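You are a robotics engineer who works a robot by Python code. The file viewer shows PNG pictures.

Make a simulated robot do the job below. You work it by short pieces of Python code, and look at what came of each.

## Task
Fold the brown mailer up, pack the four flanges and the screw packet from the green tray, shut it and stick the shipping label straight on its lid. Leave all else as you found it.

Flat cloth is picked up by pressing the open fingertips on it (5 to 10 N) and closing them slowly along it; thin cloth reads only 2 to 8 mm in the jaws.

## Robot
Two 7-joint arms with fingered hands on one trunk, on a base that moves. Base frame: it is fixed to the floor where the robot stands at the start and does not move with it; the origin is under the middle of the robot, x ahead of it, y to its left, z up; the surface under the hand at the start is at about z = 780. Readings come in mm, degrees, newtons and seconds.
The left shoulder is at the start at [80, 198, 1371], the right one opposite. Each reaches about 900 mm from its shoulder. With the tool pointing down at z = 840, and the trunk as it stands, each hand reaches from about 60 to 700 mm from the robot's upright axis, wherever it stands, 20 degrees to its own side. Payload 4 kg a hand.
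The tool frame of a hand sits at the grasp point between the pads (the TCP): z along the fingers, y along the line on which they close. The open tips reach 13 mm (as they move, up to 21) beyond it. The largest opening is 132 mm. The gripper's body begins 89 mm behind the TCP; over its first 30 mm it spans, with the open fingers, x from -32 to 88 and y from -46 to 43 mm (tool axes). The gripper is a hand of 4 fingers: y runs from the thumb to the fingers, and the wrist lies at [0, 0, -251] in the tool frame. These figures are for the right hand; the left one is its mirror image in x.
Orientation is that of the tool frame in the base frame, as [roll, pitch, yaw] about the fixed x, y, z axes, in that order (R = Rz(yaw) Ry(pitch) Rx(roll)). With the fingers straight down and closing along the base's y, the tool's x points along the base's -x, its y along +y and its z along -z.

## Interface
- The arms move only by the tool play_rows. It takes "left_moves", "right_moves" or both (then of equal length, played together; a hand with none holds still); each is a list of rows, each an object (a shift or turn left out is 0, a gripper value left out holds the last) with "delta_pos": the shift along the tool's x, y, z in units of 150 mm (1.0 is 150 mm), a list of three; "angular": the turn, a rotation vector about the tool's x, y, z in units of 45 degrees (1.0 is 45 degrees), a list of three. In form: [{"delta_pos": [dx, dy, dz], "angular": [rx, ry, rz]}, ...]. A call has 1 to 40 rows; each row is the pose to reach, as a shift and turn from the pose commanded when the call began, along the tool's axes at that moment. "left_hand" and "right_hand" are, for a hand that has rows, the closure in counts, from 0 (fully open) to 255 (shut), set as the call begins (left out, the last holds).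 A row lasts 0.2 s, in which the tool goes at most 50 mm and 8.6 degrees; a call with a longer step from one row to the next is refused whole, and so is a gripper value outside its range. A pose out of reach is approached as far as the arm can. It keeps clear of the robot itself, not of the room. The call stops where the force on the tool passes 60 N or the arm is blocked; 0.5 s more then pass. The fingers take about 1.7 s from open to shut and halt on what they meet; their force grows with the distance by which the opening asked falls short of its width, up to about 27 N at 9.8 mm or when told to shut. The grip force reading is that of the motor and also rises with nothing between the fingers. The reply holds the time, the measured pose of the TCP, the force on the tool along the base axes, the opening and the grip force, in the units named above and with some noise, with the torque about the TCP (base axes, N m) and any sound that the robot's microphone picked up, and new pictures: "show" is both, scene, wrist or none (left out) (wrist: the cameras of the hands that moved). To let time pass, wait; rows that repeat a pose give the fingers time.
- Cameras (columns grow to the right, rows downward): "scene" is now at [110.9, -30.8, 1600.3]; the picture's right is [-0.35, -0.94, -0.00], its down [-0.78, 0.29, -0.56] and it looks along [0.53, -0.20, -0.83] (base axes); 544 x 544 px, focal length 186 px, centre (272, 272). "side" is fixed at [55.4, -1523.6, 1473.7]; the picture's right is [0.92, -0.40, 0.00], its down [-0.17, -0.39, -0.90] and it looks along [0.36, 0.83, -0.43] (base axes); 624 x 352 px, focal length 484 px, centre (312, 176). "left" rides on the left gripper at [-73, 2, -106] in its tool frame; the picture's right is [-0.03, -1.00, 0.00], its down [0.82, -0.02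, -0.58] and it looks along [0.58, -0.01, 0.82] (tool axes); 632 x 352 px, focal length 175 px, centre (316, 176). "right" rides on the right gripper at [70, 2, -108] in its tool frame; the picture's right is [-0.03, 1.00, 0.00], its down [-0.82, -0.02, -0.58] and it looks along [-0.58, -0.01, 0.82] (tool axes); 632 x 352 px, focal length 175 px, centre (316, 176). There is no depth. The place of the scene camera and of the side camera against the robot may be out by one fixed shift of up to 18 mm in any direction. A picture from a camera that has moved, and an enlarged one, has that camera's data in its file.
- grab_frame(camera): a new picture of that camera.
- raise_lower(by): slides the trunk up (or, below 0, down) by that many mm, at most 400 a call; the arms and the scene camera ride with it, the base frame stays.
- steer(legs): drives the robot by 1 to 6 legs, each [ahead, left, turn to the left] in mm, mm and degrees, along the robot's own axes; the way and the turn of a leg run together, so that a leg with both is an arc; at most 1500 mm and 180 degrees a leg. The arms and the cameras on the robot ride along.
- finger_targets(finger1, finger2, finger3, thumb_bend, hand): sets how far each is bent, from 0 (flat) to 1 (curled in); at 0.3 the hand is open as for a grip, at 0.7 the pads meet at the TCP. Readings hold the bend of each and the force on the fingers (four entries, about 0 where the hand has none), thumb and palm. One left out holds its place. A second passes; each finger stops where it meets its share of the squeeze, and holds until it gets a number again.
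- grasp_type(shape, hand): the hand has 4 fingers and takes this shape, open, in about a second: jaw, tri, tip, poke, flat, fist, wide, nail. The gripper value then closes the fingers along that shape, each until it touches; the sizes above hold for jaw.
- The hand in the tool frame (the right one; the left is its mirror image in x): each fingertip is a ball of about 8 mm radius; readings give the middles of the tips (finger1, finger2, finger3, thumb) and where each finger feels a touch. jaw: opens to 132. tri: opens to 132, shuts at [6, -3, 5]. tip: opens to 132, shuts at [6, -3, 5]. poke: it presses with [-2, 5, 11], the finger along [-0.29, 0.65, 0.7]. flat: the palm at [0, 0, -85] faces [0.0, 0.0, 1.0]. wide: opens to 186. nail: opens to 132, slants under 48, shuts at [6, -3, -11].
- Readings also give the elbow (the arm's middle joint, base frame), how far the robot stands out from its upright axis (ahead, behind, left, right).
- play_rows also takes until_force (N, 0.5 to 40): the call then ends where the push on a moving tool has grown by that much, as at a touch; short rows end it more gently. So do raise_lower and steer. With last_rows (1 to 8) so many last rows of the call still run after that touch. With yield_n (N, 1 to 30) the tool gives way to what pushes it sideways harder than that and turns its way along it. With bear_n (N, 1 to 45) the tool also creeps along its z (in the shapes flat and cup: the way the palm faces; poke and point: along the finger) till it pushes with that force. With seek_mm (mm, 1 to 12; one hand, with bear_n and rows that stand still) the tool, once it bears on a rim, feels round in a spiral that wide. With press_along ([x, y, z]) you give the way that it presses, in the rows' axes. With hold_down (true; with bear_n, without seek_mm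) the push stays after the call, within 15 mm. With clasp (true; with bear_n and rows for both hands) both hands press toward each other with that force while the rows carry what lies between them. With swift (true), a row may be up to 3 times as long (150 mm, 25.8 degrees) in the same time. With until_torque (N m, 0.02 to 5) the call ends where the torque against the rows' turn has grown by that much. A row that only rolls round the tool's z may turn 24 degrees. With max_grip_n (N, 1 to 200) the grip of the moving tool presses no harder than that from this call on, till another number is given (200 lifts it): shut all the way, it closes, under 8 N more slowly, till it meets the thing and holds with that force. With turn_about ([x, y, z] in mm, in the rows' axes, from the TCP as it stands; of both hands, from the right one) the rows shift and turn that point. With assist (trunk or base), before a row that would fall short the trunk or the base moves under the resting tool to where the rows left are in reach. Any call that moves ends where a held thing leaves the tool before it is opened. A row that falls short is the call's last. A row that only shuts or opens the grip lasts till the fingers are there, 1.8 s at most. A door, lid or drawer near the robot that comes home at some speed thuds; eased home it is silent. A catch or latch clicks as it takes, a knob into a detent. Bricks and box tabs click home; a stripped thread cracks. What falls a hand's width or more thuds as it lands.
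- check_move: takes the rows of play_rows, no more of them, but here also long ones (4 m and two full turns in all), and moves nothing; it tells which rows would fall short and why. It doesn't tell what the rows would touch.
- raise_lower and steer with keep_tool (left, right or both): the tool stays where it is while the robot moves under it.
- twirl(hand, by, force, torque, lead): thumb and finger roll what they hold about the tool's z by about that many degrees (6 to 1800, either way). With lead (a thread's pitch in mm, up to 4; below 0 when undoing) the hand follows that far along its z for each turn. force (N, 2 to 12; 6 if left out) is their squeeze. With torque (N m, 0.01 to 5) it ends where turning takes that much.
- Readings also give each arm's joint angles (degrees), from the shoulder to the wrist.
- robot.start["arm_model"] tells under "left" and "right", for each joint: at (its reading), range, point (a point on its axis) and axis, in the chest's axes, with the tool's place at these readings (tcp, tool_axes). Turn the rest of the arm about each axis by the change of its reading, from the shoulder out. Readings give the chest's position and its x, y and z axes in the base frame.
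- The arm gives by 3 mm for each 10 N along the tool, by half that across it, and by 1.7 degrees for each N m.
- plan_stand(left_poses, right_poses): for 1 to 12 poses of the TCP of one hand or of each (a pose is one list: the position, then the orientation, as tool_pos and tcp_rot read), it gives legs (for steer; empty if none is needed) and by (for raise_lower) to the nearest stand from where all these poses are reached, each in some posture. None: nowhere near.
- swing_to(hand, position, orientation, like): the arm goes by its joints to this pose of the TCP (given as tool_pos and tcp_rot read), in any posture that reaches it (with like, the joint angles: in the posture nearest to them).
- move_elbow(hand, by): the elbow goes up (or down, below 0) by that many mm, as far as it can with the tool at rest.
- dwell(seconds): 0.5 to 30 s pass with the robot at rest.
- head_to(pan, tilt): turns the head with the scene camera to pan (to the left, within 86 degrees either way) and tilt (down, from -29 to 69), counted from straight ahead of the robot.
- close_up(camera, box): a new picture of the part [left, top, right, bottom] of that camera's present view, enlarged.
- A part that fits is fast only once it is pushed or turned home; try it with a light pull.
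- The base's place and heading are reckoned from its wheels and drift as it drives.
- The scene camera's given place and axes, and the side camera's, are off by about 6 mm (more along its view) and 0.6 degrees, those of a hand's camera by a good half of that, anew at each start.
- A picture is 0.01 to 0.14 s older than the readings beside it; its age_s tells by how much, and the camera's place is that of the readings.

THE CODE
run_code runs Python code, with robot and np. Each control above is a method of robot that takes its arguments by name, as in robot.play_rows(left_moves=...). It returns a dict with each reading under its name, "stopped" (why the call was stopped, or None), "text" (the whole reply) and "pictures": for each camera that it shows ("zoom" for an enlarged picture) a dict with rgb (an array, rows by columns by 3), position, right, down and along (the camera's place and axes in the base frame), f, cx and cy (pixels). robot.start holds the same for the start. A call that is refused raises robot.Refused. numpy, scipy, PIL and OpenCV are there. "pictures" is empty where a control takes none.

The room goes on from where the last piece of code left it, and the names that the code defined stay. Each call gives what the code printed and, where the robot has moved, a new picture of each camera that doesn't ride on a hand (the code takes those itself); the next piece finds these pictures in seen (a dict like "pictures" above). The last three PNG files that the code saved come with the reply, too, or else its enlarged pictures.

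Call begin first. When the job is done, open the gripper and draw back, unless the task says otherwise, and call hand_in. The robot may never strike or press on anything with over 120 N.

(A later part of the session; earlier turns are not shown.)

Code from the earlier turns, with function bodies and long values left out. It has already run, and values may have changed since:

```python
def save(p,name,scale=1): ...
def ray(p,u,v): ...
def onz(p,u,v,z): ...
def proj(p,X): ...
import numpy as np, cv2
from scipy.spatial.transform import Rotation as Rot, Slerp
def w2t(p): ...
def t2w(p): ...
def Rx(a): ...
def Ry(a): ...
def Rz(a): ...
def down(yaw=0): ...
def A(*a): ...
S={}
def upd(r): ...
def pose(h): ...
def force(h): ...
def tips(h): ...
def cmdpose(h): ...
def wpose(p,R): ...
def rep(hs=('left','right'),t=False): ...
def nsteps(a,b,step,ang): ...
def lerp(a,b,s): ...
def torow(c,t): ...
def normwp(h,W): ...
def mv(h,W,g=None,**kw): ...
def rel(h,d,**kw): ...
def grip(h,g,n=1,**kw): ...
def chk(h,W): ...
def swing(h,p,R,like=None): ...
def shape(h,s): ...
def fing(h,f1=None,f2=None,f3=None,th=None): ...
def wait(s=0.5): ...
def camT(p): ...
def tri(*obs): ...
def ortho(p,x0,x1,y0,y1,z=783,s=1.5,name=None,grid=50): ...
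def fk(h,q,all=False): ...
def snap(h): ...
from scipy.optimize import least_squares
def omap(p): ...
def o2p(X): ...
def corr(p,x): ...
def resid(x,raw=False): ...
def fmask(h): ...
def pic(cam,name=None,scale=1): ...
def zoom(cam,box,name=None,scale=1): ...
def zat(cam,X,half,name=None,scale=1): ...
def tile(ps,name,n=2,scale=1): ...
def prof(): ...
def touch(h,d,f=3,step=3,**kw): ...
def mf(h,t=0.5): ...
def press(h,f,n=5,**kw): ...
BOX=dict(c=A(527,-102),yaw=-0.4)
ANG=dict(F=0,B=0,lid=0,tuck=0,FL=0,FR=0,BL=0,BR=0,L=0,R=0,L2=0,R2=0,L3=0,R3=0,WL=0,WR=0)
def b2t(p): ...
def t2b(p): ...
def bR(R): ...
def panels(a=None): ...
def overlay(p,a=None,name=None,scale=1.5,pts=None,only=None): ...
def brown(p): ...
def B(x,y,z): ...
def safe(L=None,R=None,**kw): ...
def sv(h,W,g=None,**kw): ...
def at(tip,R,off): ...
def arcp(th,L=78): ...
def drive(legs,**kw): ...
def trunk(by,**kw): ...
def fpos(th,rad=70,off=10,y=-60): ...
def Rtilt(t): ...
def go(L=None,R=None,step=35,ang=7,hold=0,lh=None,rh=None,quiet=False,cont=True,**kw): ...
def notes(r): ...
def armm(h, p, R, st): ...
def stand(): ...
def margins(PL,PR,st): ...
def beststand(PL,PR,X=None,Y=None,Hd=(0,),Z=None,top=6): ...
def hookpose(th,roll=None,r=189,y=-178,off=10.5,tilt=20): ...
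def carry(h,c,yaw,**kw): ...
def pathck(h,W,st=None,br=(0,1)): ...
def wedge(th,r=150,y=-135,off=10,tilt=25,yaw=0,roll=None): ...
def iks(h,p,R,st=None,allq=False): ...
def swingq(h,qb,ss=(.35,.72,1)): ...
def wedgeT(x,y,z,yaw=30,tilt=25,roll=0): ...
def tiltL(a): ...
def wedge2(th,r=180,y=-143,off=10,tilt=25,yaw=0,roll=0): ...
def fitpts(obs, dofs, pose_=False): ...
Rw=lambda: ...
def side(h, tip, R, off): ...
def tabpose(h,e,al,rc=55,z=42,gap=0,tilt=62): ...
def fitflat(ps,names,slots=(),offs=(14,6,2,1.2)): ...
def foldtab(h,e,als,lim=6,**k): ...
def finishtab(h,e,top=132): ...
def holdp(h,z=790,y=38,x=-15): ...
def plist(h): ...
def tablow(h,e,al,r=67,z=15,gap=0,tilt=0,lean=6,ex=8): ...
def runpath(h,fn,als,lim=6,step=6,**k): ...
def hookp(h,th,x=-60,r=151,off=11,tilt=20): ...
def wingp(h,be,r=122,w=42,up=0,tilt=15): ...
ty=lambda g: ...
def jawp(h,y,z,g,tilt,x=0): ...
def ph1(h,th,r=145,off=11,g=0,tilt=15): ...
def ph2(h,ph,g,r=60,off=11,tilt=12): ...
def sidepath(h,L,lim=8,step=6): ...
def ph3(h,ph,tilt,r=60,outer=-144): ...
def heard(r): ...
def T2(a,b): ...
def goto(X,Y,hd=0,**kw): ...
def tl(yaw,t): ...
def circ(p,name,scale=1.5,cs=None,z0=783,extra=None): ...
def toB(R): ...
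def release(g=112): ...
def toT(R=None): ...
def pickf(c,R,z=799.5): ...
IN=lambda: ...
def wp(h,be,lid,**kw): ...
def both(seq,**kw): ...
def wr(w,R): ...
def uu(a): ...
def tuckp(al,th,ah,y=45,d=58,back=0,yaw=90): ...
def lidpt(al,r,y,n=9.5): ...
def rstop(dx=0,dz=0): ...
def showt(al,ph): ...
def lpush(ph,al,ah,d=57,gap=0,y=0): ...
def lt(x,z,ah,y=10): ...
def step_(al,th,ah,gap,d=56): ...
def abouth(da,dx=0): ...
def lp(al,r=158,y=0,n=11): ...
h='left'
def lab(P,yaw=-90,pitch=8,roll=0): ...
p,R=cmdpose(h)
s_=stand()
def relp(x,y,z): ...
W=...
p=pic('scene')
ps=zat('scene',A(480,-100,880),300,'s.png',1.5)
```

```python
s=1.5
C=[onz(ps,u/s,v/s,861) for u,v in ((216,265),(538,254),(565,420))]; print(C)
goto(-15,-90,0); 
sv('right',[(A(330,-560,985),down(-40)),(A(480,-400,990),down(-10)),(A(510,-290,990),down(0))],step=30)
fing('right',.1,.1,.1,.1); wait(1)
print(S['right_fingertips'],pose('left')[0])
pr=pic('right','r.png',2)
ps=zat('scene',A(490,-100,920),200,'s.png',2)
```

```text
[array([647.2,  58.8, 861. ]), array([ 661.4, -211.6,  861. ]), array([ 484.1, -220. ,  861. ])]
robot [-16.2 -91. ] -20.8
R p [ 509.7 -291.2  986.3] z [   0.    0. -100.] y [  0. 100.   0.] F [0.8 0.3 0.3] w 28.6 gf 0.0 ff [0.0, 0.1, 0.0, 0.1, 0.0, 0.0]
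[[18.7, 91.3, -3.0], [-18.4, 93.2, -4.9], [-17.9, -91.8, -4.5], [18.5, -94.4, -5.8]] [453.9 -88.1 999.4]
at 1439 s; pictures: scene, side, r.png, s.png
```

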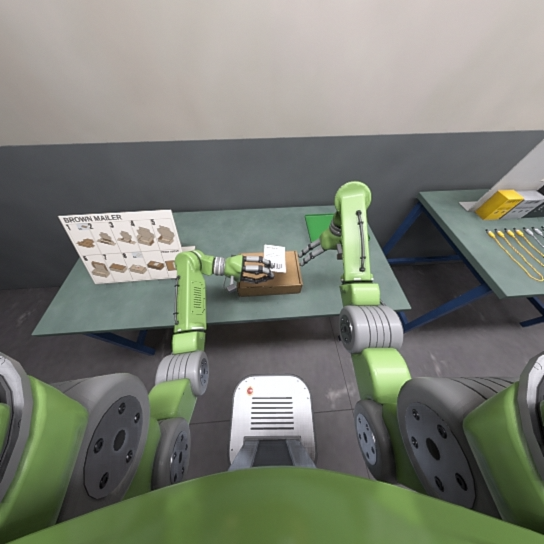

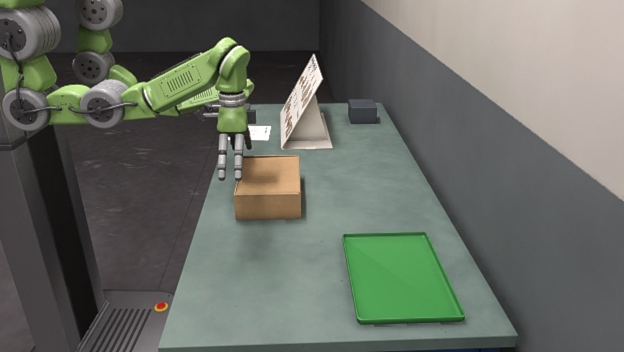

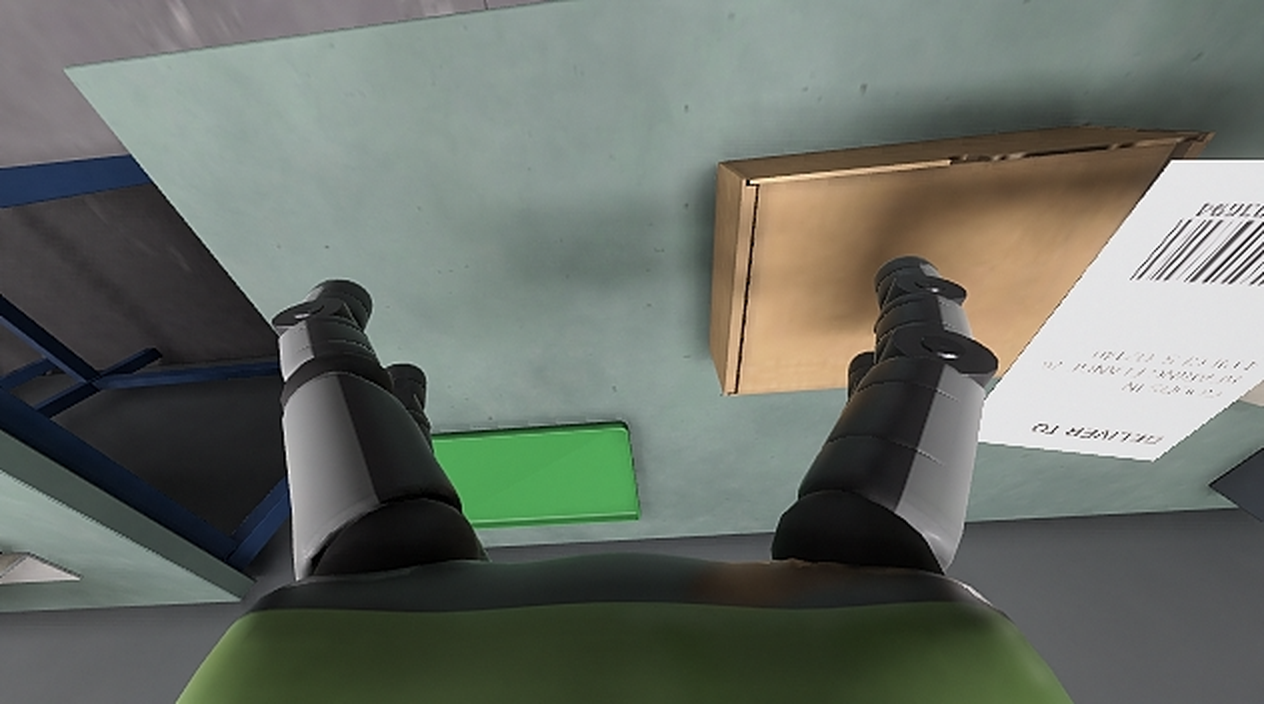

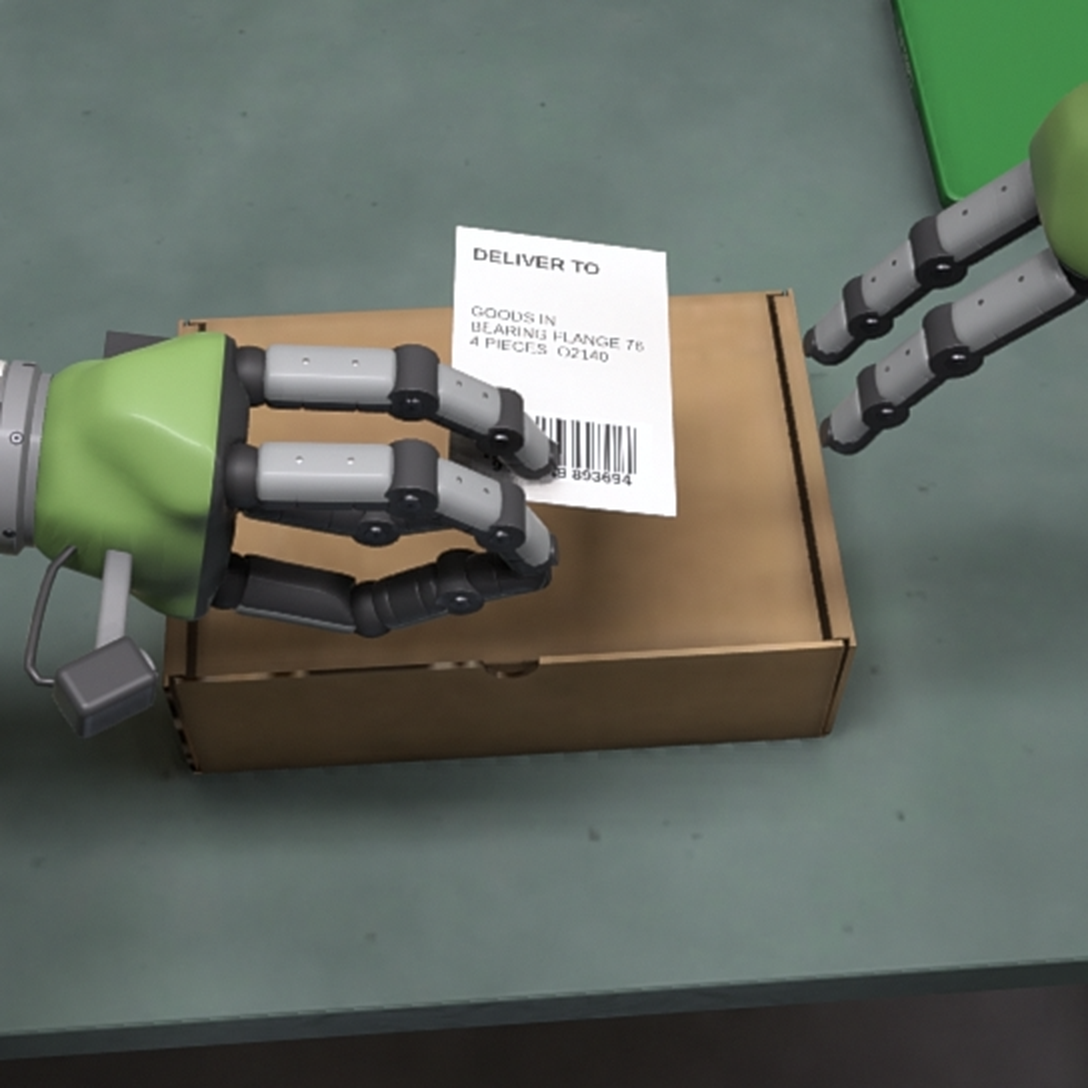

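```python
s=2
Cs=np.array([onz(ps,u/s,v/s,861) for u,v in ((179,321),(791,289),(856,643),(163,675))]); print(Cs,Cs.mean(0))
Cr=[onz(pr,u/s,v/s,861) for u,v in ((724,396),(742,180),(1215,133))]; print(Cr)
def yawof(a,b): d=b-a; return np.degrees(np.arctan2(d[1],d[0]))
print('yaw',yawof(Cs[1],Cs[0])-90,yawof(Cs[2],Cs[3])-90,yawof(Cs[2],Cs[1]),yawof(Cs[3],Cs[0]),yawof(Cr[1],Cr[2])-90)
LL,LW=114.5,76
LV=np.array([[-LL/2,-LW/2,0],[LL/2,-LW/2,0],[LL/2,LW/2,0],[-LL/2,LW/2,0]])  # near-right, far-right, far-left, near-left
def fitlab(obs,x0):
    def res(x):
        P=x[:3]+LV@Rot.from_euler('xyz',x[3:],degrees=True).as_matrix().T; o=[]
        for p,s,i,u,v in obs:
            if isinstance(i,tuple):
                a_,b_=proj(p,P[i[0]])*s,proj(p,P[i[1]])*s; d=(b_-a_)/np.linalg.norm(b_-a_); e=A(u,v)-a_; o.append(d[0]*e[1]-d[1]*e[0])
            else: o+=list(proj(p,P[i])*s-A(u,v))
        return np.array(o)
    r=least_squares(res,np.array(x0,float)); print('label',r.x,'rms',np.sqrt((r.fun**2).mean()).round(1)); return r.x[:3],Rot.from_euler('xyz',r.x[3:],degrees=True).as_matrix()
Lc,LR=fitlab([(ps,2,2,457,226),(ps,2,1,665,252),(ps,2,0,676,516),(ps,2,(0,3),560,504),(ps,2,(2,3),453,340),(pr,2,0,1171,159),(pr,2,2,1155,461),(pr,2,(0,1),1003,375),(pr,2,(0,3),1260,159),(pr,2,(1,2),985,441)],[515,-105,995,15,0,0])
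p,R=pose('left'); print('in tool',R.T@(Lc-p),(R.T@LR).round(3).tolist()); print('pinch in label',LR.T@((tips('left')[1]+tips('left')[2])/2-Lc))
```

```text
[[ 645.2   58.3  861. ]
 [ 660.7 -210.   861. ]
 [ 481.4 -220.4  861. ]
 [ 469.9   48.8  861. ]] [564.3 -80.8 861. ]
[array([ 659. , -211.7,  861. ]), array([ 480.9, -221.5,  861. ]), array([466. ,  46.6, 861. ])]
yaw 3.313483003339414 2.4551029606476504 3.344539119324502 3.1031591056718026 3.1938917596839786
label [ 515.9 -104.5  994.7   10.6    0.3   -0.8] rms 0.4
in tool [61.8 -1.1 17.6] [[1.0, 0.024, 0.003], [-0.002, -0.027, 1.0], [0.024, -0.999, -0.027]]
pinch in label [-43.8  11.3  -0.1]
at 1439 s; pictures: none, as the robot has not moved
```

```python
BOX['c']=A(563,-81.7); BOX['yaw']=3.2; ANG.update(B=89.5,lid=92,tuck=90,F=90)
pL,RL=pose('left'); c_lt=RL.T@(Lc-pL); R_lt=RL.T@LR
def labpose(tilt,dz=0,dx=0,dy=0,dyaw=0):
    Rl=bR(Rz(dyaw)@Ry(-1.6)@Rx(tilt)); c=B(dx,-58.5+dy,860.2+dz)+Rl@A(0,38,0); return c,Rl
def labtool(tilt,**kw):
    c,Rl=labpose(tilt,**kw); Rt=Rl@R_lt.T; return (c-Rt@c_lt,Rt)
def pin(tilt,gap=0,v=7,x=6,ht=20):
    c,Rl=labpose(tilt); P=c+Rl@A(x,v-38,8+gap)
    return at(P,bR(Ry(-1.6)@Rx(ht)@down(0)),(0,93,-5))
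fing('right',.1,.1,.42,.42)
pR=pin(33); 
sv('right',[(A(540,-300,960),pR[1]),(pR[0]+A(0,-25,60),pR[1])],step=20)
sv('left',[labtool(22,dz=80),labtool(33,dz=25)],step=12,ang=4); wait(.7)
print(tips('left'),tips('right'),S['right_fingertips'])
def shl(c,Rl,names=('r.png','s.png','d.png')):
    P=c+LV@Rl.T; T_=labpose(0); PT=T_[0]+LV@T_[1].T
    ex=[P,PT,[B(91,135.5,861),B(91,-135.5,861),B(-90,-135.5,861),B(-90,135.5,861)]]
    pr=zat('right',c,90); circ(pr,names[0],2,cs=[],extra=ex)
    ps=zat('scene',B(0,0,865),160); circ(ps,names[1],2,cs=[],extra=ex)
    pb=zat('side',B(0,-20,880),80,names[2],1.5)
    return pr,ps
pr,ps=shl(*labpose(33,dz=25))
```

```text
R p [ 578.5 -249.   895.4] z [  1.  34. -94.] y [-6. 94. 34.] F [-0.9  0.3  0.3] w 147.0 gf 0.0 ff [0.1, 0.0, 0.1, 0.1, 0.0, 0.0]
L p [502.2 -99.9 913.8] z [  9. -82. -56.] y [  1. -57.  82.] F [-0.7 -0.3  0.1] w 0.1 gf 14.8 ff [0.0, 13.4, 13.4, 0.1, 0.0, 0.1]
[[ 483.7 -107.7  914.9]
 [ 521.4 -104.5  915. ]
 [ 520.4  -99.5  906. ]
 [ 483.9 -102.   906.7]] [[ 554.7 -163.2  932.9]
 [ 590.5 -162.1  933.1]
 [ 600.2 -296.9  871.8]
 [ 564.3 -297.7  872.1]] [[17.8, 95.0, -6.1], [-18.0, 93.9, -5.7], [-18.2, -54.1, 6.0], [17.7, -52.4, 5.2]]
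at 1446 s; pictures: scene, side, r.png, s.png, d.png
```

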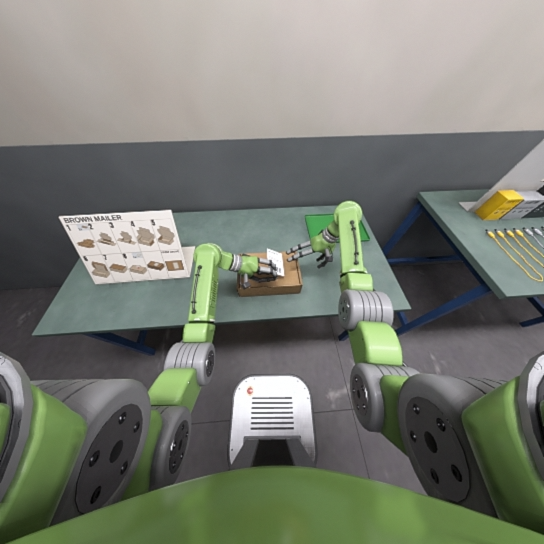

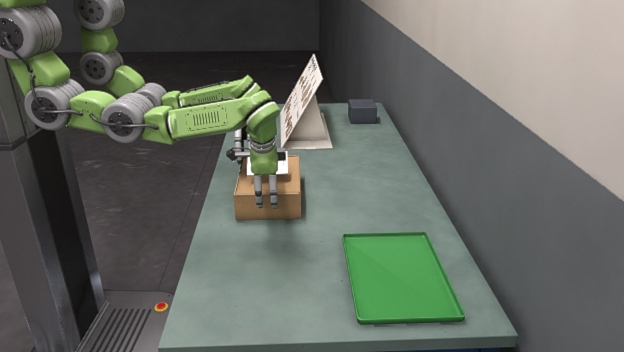

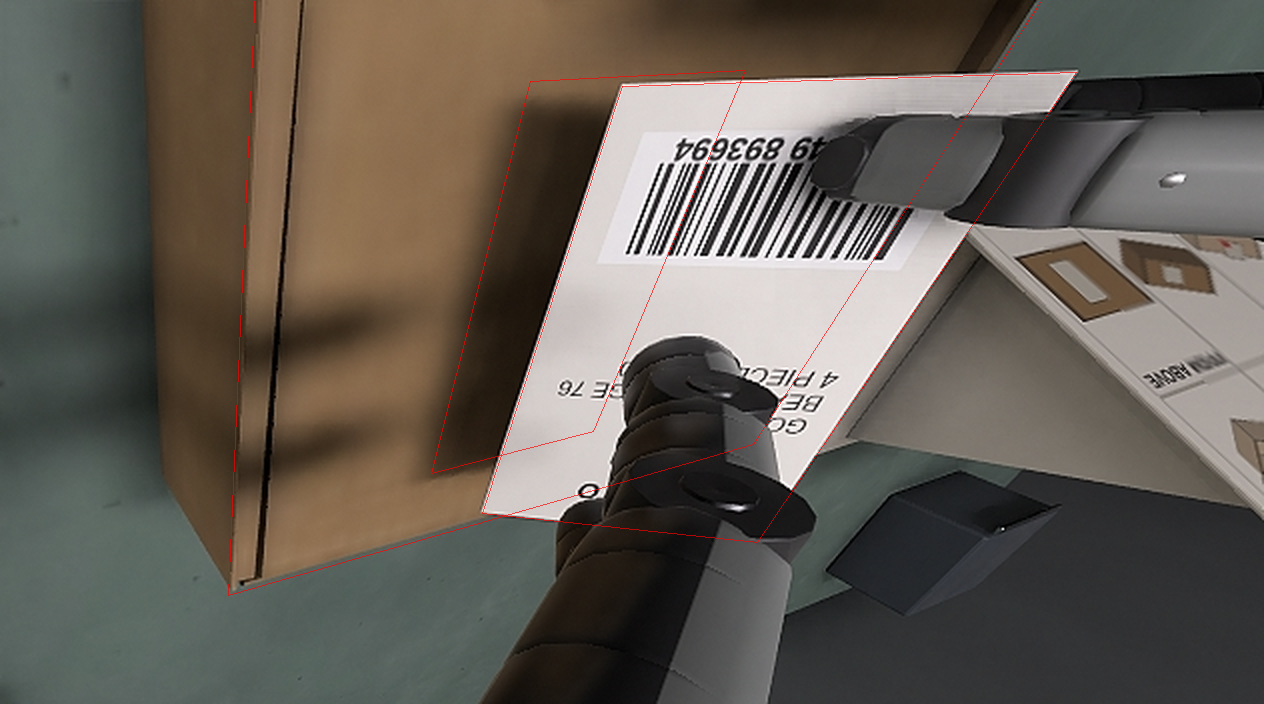

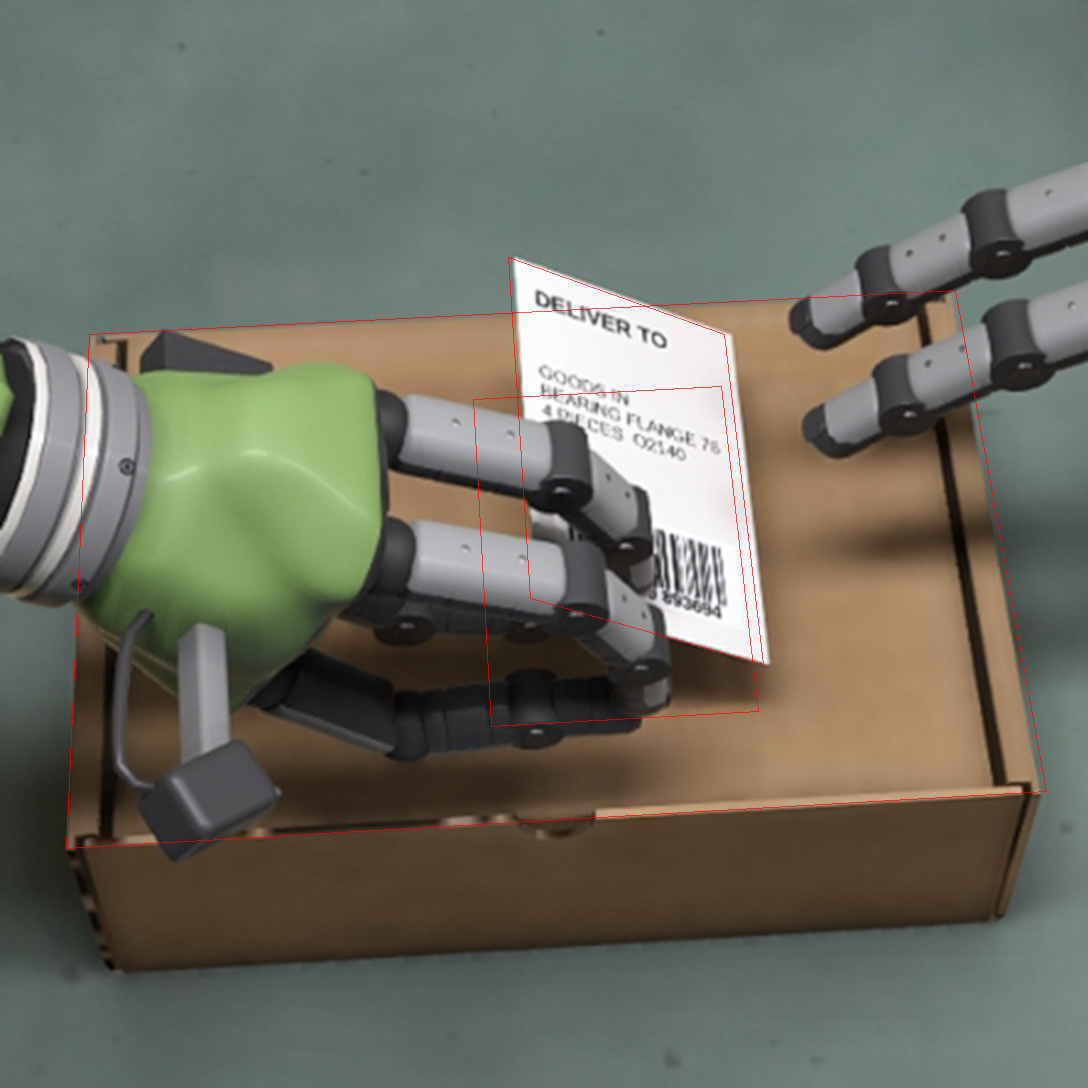

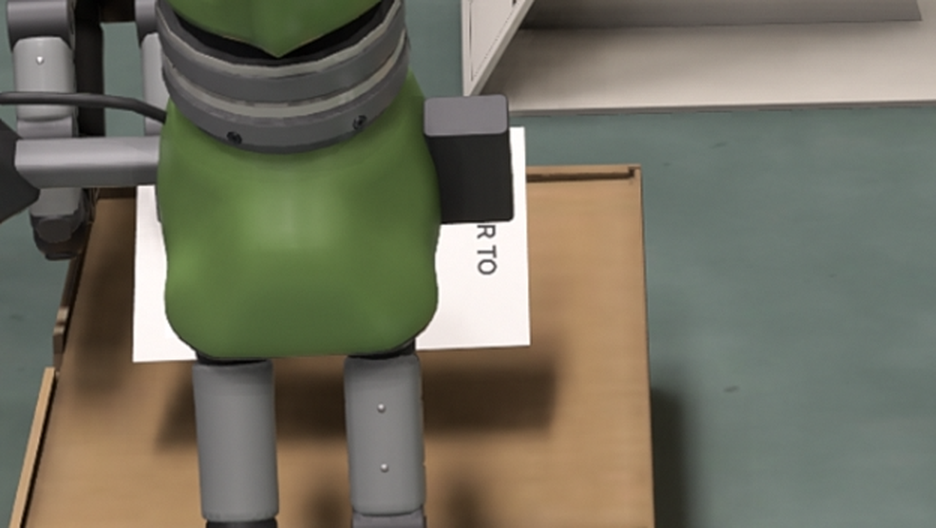

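```python
rep(['left','right']); print(tips('left')); print(tips('right'))
print(t2b(tips('left')) if isinstance(tips('left'),np.ndarray) else '')
pr,ps=shl(*labpose(33,dz=25))
```

```text
L p [502.2 -99.9 913.8] z [  9. -82. -56.] y [  1. -57.  82.] F [ 0.2 -0.7 -0.3] w 0.1 gf 15.1 ff [0.0, 13.5, 13.3, 0.1, 0.0, 0.1]
R p [ 578.6 -249.3  895.3] z [  1.  34. -94.] y [-6. 94. 34.] F [0.1 0.7 0.1] w 131.1 gf 0.1 ff [0.0, 0.1, 0.0, 0.0, 0.1, 0.0]
[[ 483.7 -107.7  914.9]
 [ 521.4 -104.5  915. ]
 [ 520.4  -99.5  906. ]
 [ 483.9 -102.   906.7]]
[[ 554.7 -163.2  932.9]
 [ 590.5 -162.1  933.1]
 [ 600.2 -296.9  871.8]
 [ 564.3 -297.7  872.1]]
[[-80.6 -21.5 914.9]
 [-42.8 -20.4 915. ]
 [-43.5 -15.4 906. ]
 [-80.1 -15.9 906.7]]
at 1446 s; pictures: r.png, s.png, d.png
```

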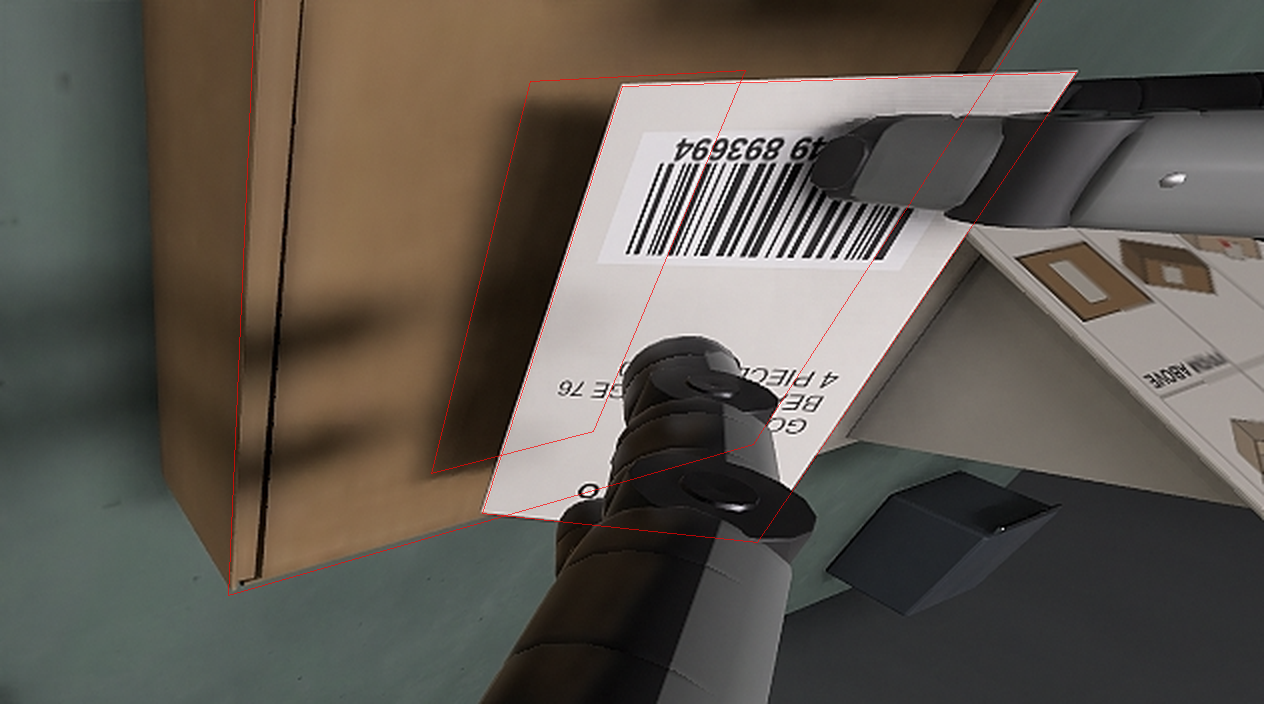

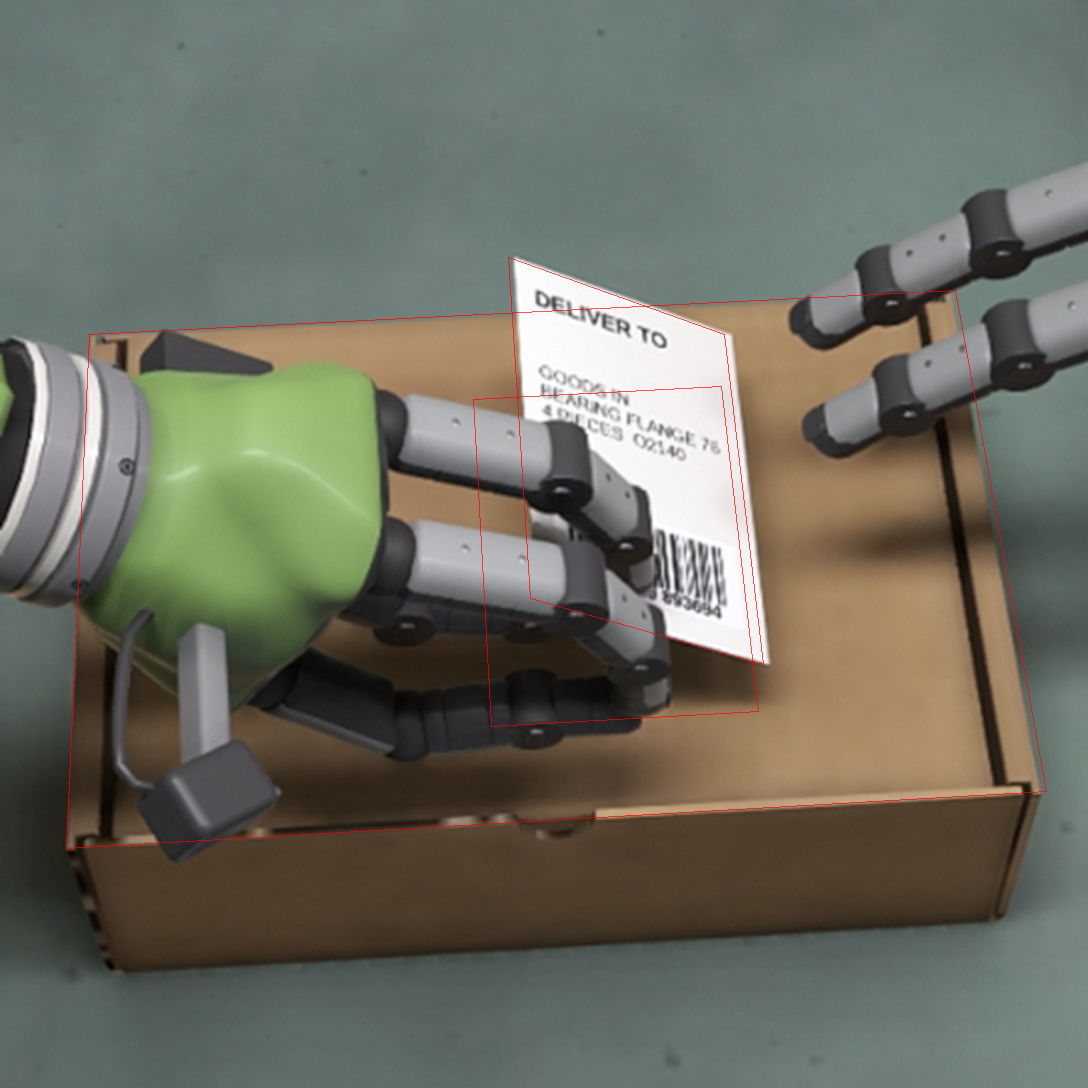

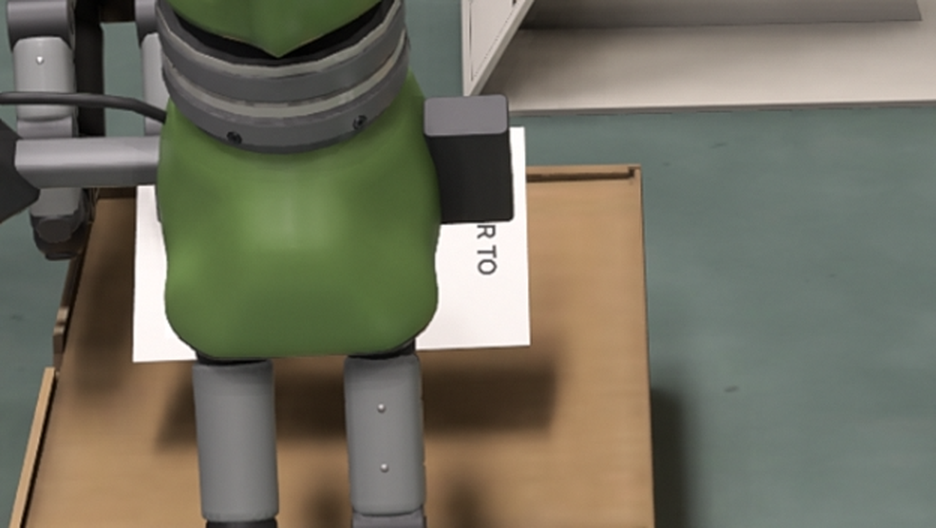

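```python
r=go(L=[labtool(33,dz=6)],step=5,hold=2,until_force=4)
print(mf('left'))
r=go(L=[labtool(33,dz=0)],step=2,hold=3,until_force=3)
print(mf('left'), t2b(tips('left')))
pr,ps=shl(*labpose(33))
```

```text
L p [ 501.7 -100.4  895.1] z [  9. -82. -56.] y [  1. -57.  82.] F [ 0.4 -0.3 -0.8] w 0.1 gf 15.4 ff [0.0, 13.4, 13.4, 0.0, 0.0, 0.1]
[-0.2  0.3 -0.2]
L p [ 501.7 -100.   889.3] z [  9. -82. -56.] y [  1. -57.  82.] F [ 1.3  1.1 -0.2] w 0.1 gf 15.0 ff [0.0, 13.3, 13.4, 0.0, 0.0, 0.1]
[ 0.3 -0.4 -0.2] [[-81.1 -21.6 890.4]
 [-43.3 -20.5 890.5]
 [-44.  -15.5 881.5]
 [-80.6 -15.9 882.2]]
at 1450 s; pictures: scene, side, r.png, s.png, d.png
```

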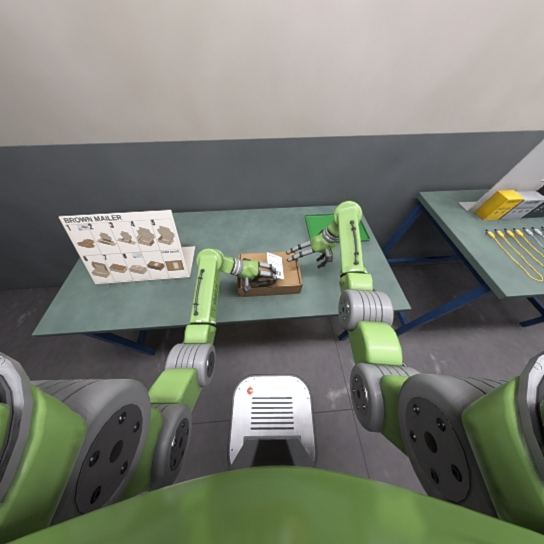

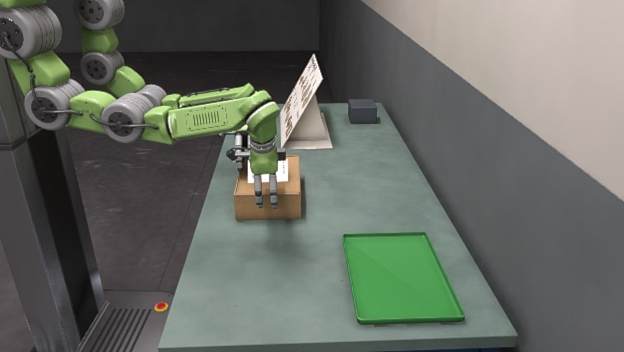

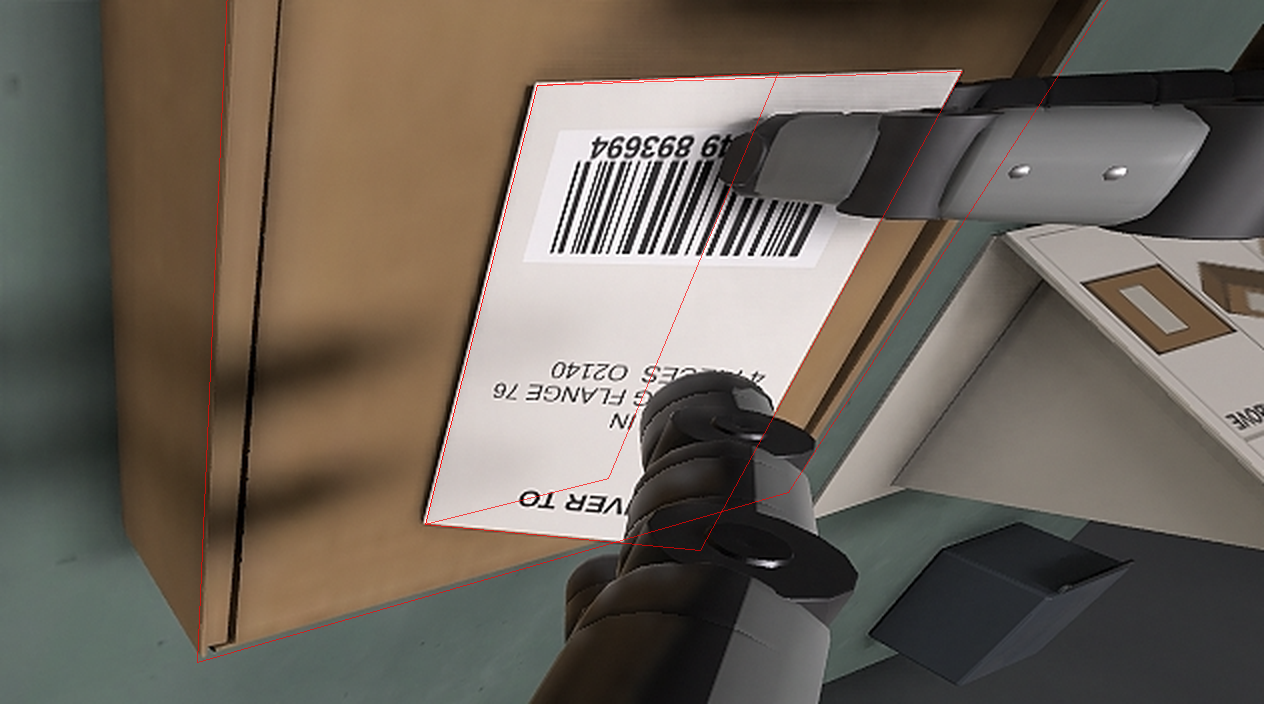

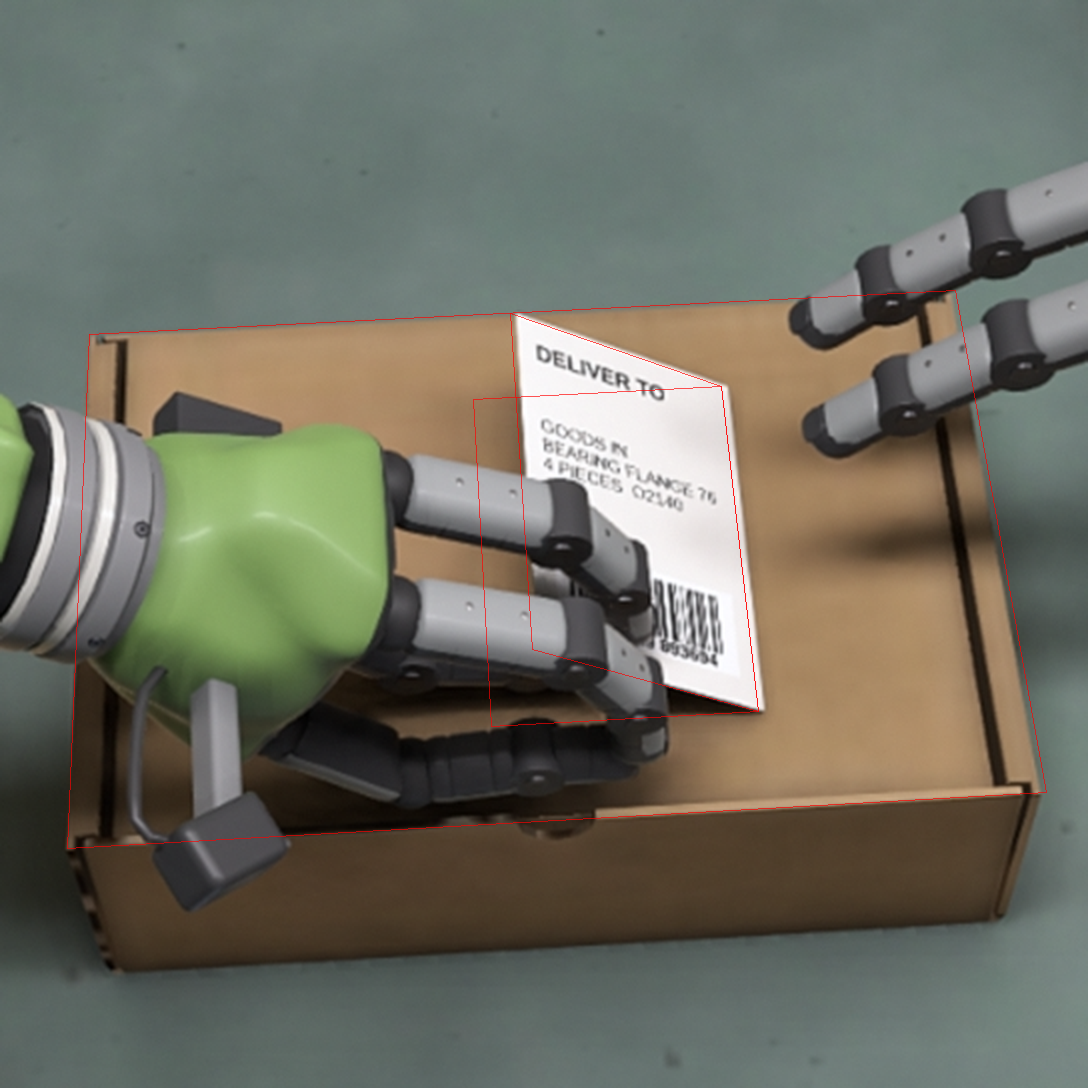

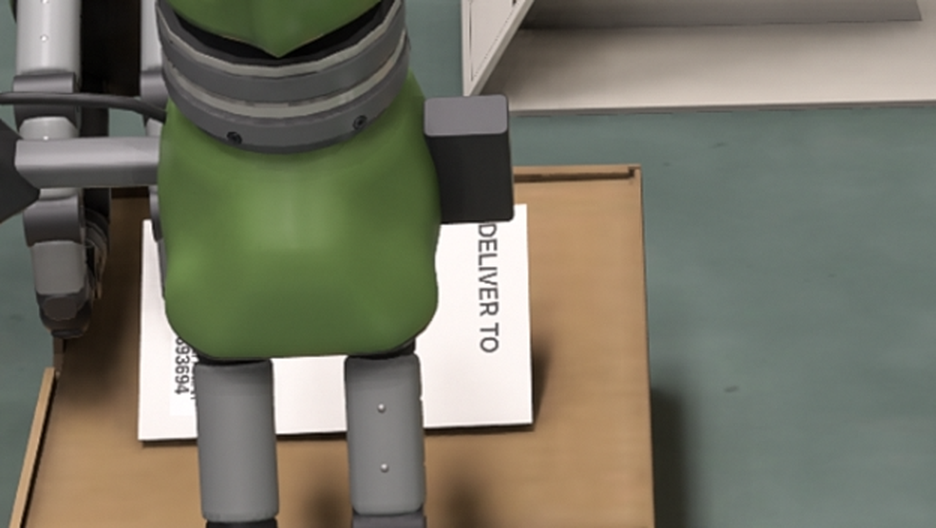

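```python
r=go(L=[labtool(33,dz=-2.2,dy=0.8)],step=1,hold=3,until_force=3)
print(mf('left'), t2b(tips('left')))
r=sv('right',[pin(33,gap=25),pin(33,gap=8)],step=12,hold=2,until_force=4)
print(t2b(tips('right')))
pr,ps=shl(*labpose(33))
```

```text
L p [502.1 -99.6 888.1] z [  9. -82. -56.] y [  1. -57.  82.] F [-0.6  0.2  0.2] w 0.1 gf 15.3 ff [0.0, 13.4, 13.4, 0.1, 0.0, 0.1]
[ 0.3 -0.   0.3] [[-80.7 -21.2 889.2]
 [-42.9 -20.1 889.3]
 [-43.6 -15.1 880.3]
 [-80.2 -15.6 881. ]]
R p [ 579.3 -229.6  841.8] z [  1.  34. -94.] y [-6. 94. 34.] F [-0.3  0.2  1. ] w 131.1 gf 0.0 ff [0.0, 0.0, 0.0, 0.0, 0.1, 0.0]
[[ -11.   -61.2  879.1]
 [  24.9  -62.1  879.3]
 [  26.9 -197.4  818.4]
 [  -9.  -196.2  818.8]]
at 1455 s; pictures: scene, side, r.png, s.png, d.png
```

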